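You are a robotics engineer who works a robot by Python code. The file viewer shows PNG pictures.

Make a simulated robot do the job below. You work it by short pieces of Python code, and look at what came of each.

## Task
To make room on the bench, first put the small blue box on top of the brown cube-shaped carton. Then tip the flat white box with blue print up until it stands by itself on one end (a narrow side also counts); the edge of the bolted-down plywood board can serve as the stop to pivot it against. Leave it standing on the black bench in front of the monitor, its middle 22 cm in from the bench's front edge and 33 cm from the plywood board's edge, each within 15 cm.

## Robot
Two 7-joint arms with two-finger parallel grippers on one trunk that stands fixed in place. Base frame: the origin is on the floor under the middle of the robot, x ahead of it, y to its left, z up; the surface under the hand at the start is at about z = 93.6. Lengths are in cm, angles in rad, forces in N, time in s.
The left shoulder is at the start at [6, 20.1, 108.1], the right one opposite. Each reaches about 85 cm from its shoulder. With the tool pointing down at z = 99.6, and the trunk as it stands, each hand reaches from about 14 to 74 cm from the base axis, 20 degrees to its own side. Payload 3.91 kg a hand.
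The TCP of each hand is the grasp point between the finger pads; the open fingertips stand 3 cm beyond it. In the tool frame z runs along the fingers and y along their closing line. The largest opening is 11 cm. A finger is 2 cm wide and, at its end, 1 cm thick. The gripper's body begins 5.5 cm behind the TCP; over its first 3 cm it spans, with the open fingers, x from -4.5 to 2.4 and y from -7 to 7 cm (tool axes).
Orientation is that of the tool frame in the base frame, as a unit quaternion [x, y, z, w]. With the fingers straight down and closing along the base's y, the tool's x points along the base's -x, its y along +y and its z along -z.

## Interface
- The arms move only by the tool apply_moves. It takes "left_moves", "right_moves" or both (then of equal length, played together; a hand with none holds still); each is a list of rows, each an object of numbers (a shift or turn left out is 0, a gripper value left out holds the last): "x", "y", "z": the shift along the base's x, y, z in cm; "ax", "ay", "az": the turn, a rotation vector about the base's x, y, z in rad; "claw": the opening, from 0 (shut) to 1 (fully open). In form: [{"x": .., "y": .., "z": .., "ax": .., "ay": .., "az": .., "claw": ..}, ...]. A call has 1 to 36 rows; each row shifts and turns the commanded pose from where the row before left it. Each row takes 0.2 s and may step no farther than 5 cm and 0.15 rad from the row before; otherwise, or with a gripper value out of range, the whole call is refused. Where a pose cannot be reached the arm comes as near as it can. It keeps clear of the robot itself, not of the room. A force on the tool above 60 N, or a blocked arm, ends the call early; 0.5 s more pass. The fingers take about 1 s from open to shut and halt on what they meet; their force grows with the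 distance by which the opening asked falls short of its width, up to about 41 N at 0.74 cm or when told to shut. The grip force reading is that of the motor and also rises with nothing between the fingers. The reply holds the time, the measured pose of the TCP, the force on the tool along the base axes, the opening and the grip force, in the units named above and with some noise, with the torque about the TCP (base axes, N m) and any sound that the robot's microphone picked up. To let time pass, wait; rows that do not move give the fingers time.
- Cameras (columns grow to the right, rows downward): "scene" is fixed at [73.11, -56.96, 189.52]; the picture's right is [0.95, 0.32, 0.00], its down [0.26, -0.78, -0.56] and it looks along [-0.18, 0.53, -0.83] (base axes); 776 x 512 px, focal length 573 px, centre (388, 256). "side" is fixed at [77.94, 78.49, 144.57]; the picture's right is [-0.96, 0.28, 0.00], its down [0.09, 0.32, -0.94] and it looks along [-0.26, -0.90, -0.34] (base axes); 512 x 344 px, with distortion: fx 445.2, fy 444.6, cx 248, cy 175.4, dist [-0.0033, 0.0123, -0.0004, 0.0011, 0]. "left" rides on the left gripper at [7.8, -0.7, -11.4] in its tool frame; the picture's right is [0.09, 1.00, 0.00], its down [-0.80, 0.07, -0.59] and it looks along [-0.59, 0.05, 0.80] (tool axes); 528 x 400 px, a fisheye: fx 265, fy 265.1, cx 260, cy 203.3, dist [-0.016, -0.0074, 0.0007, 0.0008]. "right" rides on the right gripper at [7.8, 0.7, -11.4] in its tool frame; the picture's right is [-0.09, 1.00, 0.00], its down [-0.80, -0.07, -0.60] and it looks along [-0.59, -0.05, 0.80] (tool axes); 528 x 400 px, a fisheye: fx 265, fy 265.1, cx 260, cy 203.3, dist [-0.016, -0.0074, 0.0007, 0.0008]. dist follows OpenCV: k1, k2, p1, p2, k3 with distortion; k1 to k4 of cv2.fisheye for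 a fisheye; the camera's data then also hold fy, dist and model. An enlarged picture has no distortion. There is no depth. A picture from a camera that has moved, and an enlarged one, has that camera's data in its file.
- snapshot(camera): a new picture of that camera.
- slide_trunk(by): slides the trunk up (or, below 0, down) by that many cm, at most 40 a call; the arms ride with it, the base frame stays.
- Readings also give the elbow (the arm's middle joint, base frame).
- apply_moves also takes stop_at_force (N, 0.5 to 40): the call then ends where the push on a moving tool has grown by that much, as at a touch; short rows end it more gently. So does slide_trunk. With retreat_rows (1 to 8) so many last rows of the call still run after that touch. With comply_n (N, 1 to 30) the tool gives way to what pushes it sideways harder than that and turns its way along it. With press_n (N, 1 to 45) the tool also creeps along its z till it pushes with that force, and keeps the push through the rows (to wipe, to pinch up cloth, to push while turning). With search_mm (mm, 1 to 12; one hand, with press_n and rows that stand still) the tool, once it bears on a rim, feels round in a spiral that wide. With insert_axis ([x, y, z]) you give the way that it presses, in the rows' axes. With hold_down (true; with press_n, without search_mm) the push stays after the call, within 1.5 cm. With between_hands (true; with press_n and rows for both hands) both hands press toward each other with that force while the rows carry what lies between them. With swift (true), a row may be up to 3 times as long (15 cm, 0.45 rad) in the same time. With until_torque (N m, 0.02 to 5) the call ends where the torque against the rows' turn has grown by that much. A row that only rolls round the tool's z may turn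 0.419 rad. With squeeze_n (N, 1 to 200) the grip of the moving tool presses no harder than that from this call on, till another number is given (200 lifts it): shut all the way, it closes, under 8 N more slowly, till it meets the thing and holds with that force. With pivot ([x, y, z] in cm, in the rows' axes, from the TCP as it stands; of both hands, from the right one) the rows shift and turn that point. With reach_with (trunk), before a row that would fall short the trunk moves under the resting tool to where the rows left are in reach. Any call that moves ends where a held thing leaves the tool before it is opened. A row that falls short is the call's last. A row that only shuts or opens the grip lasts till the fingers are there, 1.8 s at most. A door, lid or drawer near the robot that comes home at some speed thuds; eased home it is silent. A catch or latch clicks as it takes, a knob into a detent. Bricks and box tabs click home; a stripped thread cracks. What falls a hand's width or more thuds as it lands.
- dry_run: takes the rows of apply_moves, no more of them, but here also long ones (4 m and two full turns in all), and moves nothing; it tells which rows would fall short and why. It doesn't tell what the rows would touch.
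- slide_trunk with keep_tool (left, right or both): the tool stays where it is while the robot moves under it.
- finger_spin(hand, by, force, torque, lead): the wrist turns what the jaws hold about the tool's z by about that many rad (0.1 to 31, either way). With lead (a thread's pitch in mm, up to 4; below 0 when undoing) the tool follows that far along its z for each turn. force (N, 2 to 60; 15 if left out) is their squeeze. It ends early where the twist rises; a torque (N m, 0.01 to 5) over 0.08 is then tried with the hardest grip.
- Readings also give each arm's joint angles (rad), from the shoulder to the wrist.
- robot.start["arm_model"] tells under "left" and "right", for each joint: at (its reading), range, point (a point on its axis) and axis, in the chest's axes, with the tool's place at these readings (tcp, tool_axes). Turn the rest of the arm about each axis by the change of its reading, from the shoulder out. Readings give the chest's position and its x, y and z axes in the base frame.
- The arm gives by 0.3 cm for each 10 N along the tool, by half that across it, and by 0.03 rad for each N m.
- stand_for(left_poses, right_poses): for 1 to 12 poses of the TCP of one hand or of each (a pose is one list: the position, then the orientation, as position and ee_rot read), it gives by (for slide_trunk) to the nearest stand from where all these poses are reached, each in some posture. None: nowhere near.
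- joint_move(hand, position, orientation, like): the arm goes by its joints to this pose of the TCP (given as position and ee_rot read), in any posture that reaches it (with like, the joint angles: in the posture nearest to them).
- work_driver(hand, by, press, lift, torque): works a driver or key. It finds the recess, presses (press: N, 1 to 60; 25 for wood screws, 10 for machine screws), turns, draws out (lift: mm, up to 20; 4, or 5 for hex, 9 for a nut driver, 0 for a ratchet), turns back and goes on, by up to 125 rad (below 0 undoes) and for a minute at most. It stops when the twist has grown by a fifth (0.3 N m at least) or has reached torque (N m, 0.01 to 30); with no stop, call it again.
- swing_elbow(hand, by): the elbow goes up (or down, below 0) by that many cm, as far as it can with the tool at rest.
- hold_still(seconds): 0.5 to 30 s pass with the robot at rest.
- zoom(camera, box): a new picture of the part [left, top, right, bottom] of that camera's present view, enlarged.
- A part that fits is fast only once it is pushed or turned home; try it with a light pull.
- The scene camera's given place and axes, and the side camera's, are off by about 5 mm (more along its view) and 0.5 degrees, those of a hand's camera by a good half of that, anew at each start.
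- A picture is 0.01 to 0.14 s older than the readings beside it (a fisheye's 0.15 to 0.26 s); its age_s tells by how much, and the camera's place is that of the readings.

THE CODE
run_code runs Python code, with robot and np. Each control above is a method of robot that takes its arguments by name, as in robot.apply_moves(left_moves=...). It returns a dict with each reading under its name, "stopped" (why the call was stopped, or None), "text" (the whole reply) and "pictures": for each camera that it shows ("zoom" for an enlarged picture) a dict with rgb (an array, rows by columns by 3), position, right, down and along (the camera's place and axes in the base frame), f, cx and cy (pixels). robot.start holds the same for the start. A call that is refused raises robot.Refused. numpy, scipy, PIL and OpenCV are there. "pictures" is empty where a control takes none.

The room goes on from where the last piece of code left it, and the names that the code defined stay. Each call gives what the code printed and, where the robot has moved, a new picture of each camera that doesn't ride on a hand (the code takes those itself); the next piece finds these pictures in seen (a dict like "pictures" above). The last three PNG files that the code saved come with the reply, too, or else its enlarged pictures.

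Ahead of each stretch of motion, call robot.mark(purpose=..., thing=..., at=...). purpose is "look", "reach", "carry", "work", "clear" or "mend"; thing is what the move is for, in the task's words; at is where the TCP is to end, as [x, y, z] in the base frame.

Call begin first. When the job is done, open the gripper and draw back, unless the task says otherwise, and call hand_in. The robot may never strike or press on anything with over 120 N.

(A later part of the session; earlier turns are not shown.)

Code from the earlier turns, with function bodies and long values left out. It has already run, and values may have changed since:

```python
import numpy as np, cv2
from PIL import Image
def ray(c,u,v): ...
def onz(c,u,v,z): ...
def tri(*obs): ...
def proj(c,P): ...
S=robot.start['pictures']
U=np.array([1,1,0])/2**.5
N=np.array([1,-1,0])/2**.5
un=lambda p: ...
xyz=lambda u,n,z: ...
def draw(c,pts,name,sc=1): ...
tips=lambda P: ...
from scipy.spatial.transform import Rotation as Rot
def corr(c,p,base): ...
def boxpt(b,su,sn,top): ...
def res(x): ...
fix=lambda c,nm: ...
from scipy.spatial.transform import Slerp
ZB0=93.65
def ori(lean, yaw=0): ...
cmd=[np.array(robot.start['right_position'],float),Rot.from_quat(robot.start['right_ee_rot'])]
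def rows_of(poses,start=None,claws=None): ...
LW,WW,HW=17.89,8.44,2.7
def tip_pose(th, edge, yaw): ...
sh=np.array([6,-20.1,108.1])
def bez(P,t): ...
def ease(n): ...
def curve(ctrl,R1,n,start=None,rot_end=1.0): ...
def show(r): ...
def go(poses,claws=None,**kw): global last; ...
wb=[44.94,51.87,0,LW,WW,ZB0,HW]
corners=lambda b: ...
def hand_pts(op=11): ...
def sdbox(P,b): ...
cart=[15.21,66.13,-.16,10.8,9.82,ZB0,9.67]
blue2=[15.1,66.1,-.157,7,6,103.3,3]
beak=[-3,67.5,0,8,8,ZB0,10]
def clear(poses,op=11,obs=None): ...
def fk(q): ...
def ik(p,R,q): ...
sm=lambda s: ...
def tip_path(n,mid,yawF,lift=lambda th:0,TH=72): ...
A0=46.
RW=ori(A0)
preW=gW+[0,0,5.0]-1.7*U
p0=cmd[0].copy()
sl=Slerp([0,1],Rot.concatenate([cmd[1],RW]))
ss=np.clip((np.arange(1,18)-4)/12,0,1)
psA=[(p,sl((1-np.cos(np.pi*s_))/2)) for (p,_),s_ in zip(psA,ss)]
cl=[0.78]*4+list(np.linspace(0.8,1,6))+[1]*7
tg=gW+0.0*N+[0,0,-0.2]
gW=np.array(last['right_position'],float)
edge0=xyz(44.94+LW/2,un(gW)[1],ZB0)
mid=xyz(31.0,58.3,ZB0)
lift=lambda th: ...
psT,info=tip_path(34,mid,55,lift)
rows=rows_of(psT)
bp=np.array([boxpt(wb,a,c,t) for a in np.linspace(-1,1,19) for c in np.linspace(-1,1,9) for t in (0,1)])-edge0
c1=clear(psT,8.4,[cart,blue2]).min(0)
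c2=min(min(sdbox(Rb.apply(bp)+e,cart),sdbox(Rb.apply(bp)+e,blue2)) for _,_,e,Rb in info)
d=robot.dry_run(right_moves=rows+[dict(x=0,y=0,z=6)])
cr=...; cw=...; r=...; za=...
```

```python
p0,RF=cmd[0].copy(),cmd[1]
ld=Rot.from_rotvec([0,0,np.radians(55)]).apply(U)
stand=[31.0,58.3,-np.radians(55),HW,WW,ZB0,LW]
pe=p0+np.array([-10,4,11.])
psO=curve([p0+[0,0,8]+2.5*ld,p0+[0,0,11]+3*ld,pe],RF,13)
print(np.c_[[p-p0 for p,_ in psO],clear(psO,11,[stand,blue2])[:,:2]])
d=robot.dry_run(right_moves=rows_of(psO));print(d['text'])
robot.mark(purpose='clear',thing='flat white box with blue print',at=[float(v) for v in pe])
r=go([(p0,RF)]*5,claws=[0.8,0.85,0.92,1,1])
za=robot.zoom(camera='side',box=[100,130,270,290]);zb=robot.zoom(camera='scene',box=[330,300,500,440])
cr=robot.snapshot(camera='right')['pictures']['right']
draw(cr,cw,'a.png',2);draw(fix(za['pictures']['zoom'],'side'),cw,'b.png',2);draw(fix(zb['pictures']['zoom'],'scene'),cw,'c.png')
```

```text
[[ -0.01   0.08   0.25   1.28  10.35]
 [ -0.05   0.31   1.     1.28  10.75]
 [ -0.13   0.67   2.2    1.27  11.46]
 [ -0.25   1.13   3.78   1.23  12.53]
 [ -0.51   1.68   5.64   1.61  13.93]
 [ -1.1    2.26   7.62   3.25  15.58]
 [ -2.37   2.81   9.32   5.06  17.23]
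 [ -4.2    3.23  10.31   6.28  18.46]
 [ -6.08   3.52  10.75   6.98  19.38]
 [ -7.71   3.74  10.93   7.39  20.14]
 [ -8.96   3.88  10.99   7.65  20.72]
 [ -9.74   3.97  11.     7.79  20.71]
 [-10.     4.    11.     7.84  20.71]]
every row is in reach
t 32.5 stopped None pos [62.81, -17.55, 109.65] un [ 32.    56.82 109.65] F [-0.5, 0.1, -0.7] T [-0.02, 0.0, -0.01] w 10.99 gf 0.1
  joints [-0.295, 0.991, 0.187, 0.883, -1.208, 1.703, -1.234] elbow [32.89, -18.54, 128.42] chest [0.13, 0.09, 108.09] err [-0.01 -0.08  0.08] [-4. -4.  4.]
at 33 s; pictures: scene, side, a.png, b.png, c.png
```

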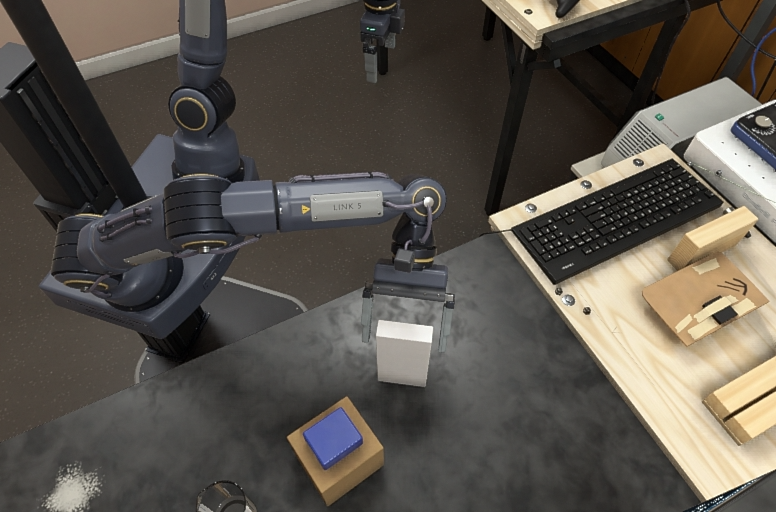

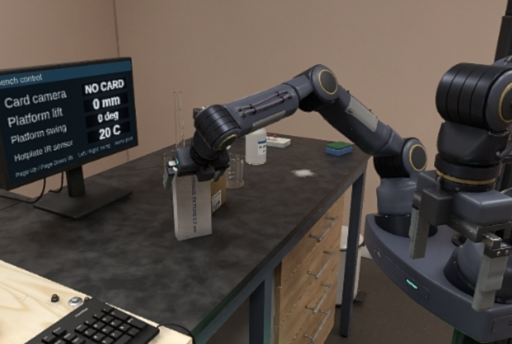

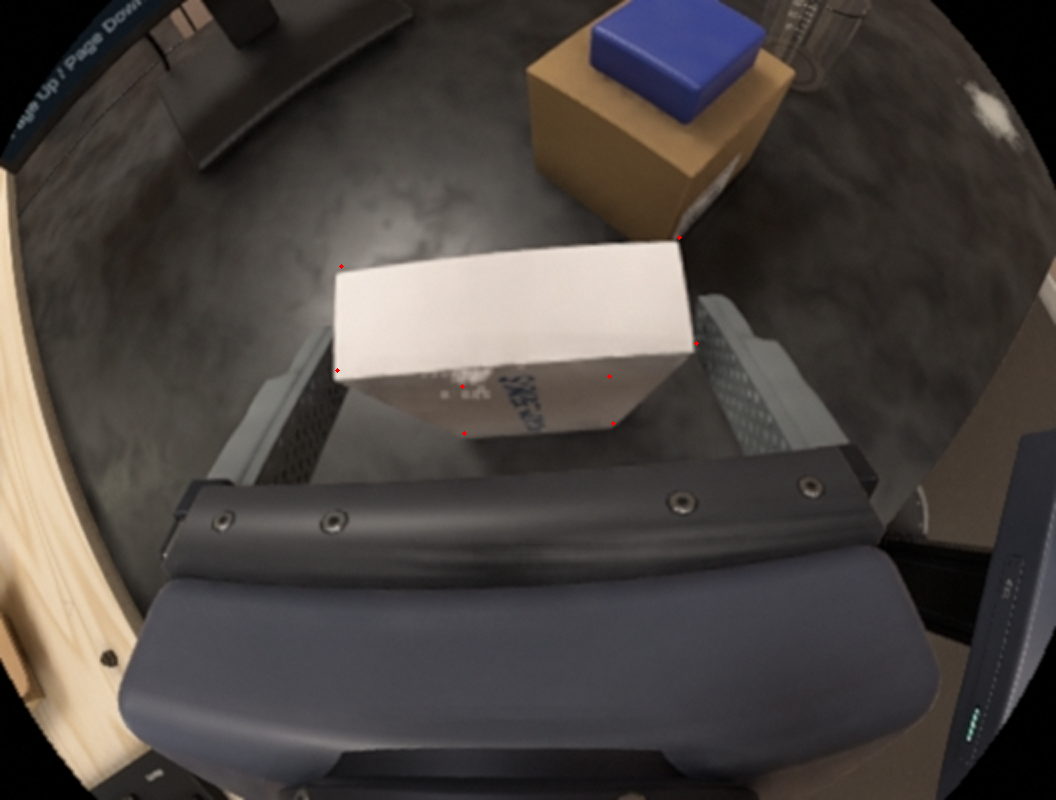

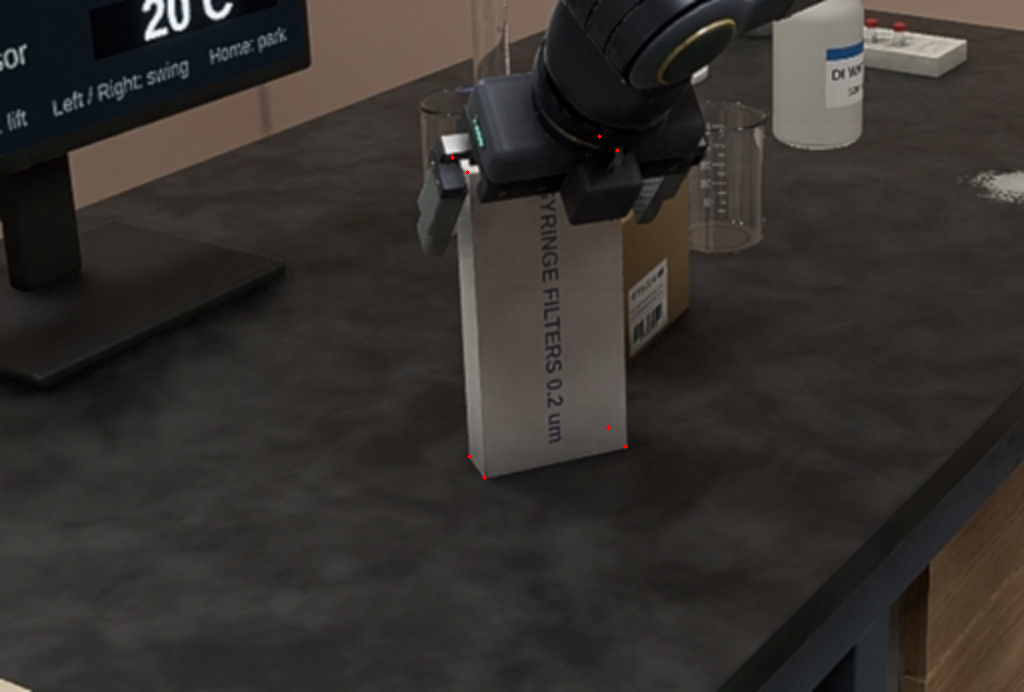

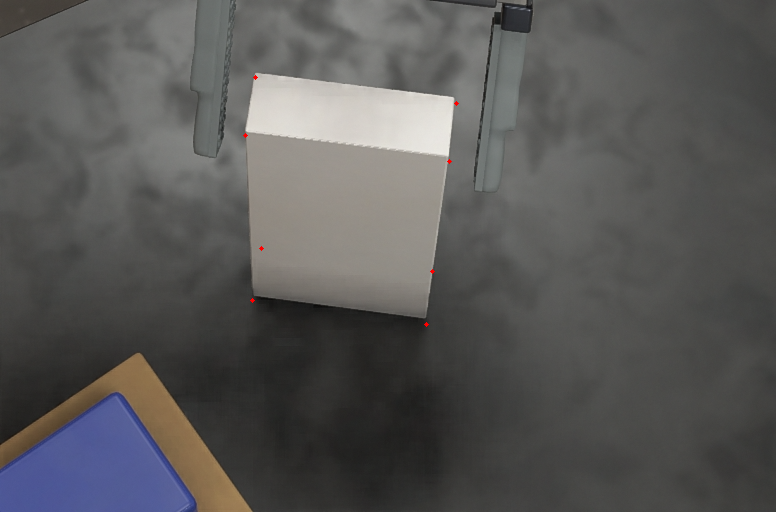

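```python
robot.mark(purpose='clear',thing='flat white box with blue print',at=[float(v) for v in pe])
r=go(psO);print([l for l in r['text'].split('\n') if 'sound' in l or 'short' in l])
za=robot.zoom(camera='side',box=[100,130,270,290]);zb=robot.zoom(camera='scene',box=[270,300,500,512])
A_=fix(za['pictures']['zoom'],'side');B_=fix(zb['pictures']['zoom'],'scene')
draw(A_,cw,'b.png',2);draw(B_,list(cw)+corners(cart),'c.png')
fin=robot.snapshot(camera='scene')['pictures']['scene']
df=np.abs(cv2.GaussianBlur(fin['rgb'],(0,0),1).astype(float)-cv2.GaussianBlur(S['scene']['rgb'],(0,0),1)).max(2)
Image.fromarray(np.clip(df*4,0,255).astype('uint8')).save('a.png')
print('middle from front edge',58.1-37.9,'from plywood',63.1-31.1)
```

```text
t 36.2 stopped None pos [52.71, -13.47, 120.56] un [ 27.75  46.8  120.56] F [-0.6, -0.5, -0.3] T [-0.03, 0.03, 0.01] w 10.99 gf 0.1
  joints [-0.534, 0.712, 0.086, 1.089, -1.054, 1.873, -1.204] elbow [25.15, -18.5, 135.94] chest [0.17, 0.12, 107.93] err [-0.11  0.   -0.01] [-4. -4.  4.]
[]
middle from front edge 20.200000000000003 from plywood 32.0
at 36 s; pictures: scene, side, b.png, c.png, a.png
```

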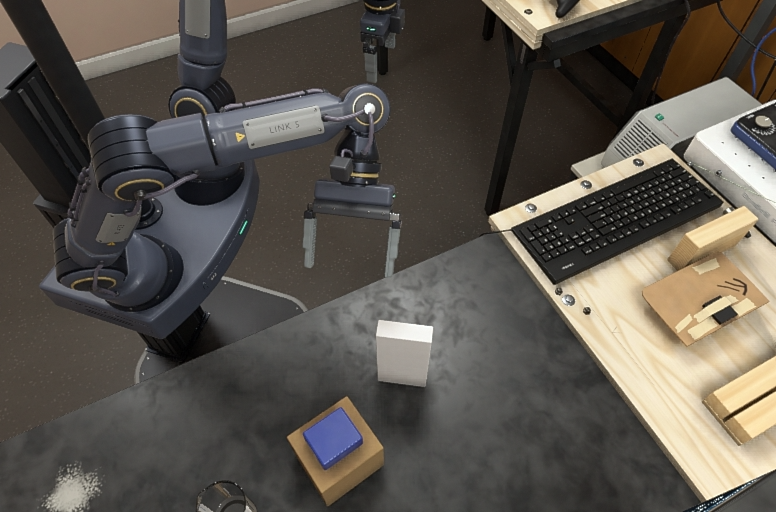

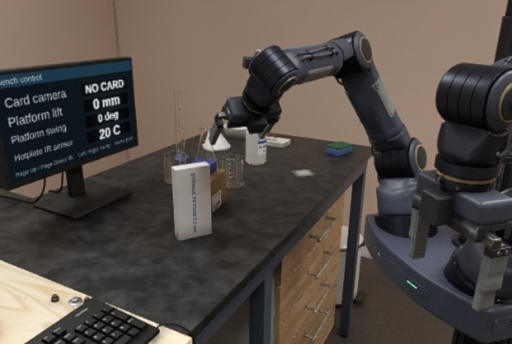

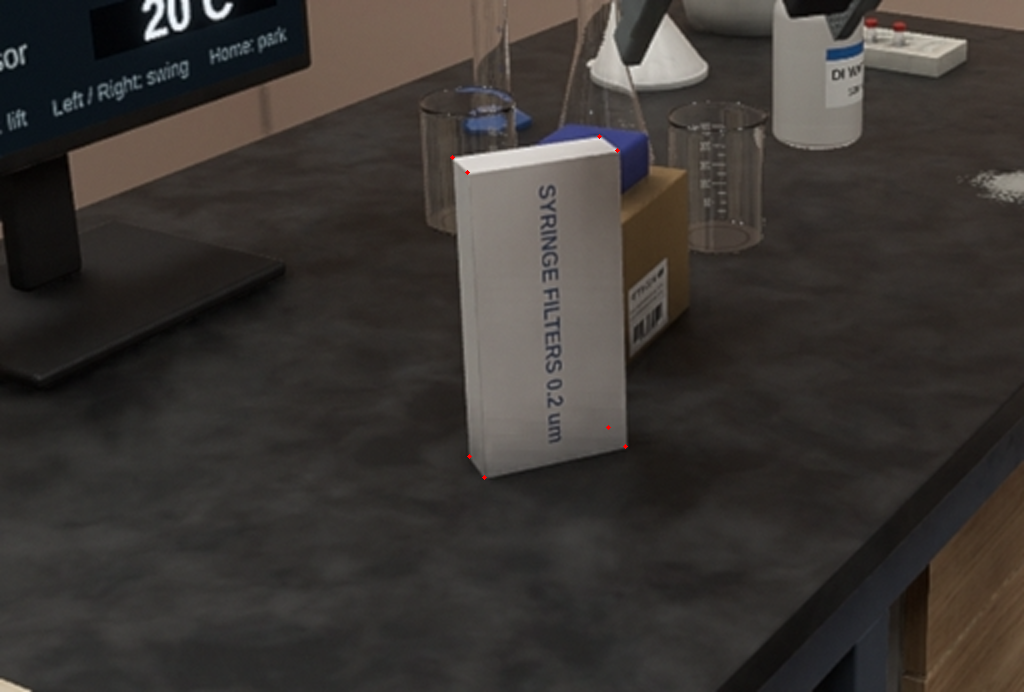

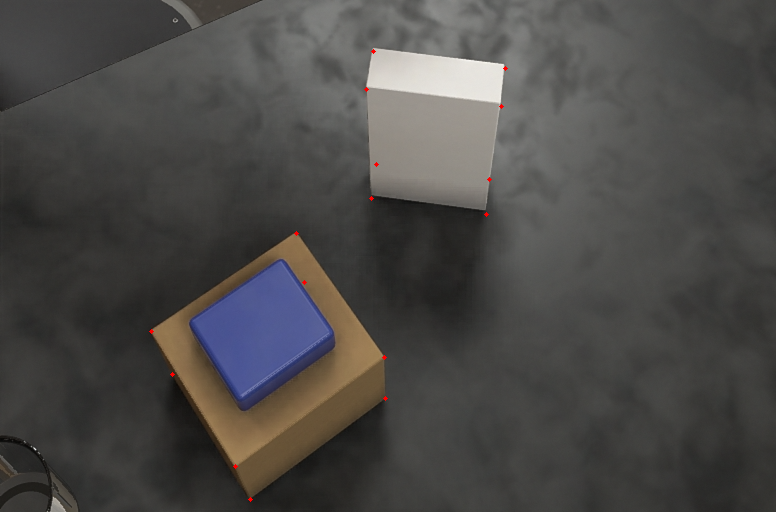

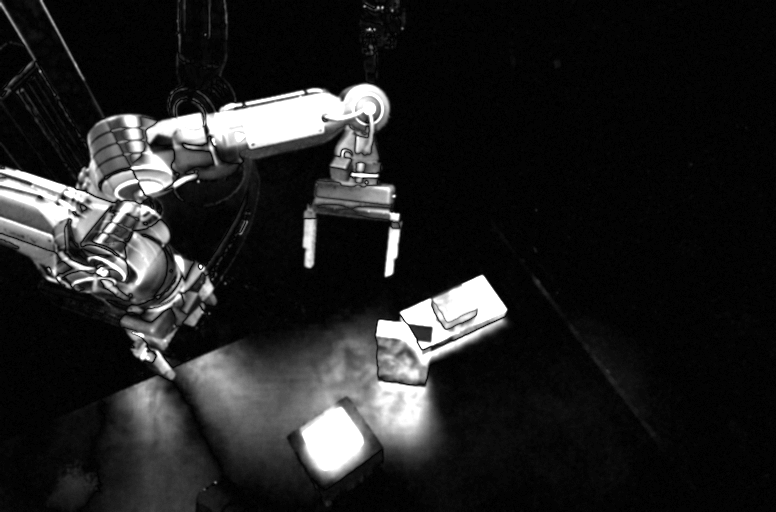

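Request:
hand_in()

```text
Handed in.
```

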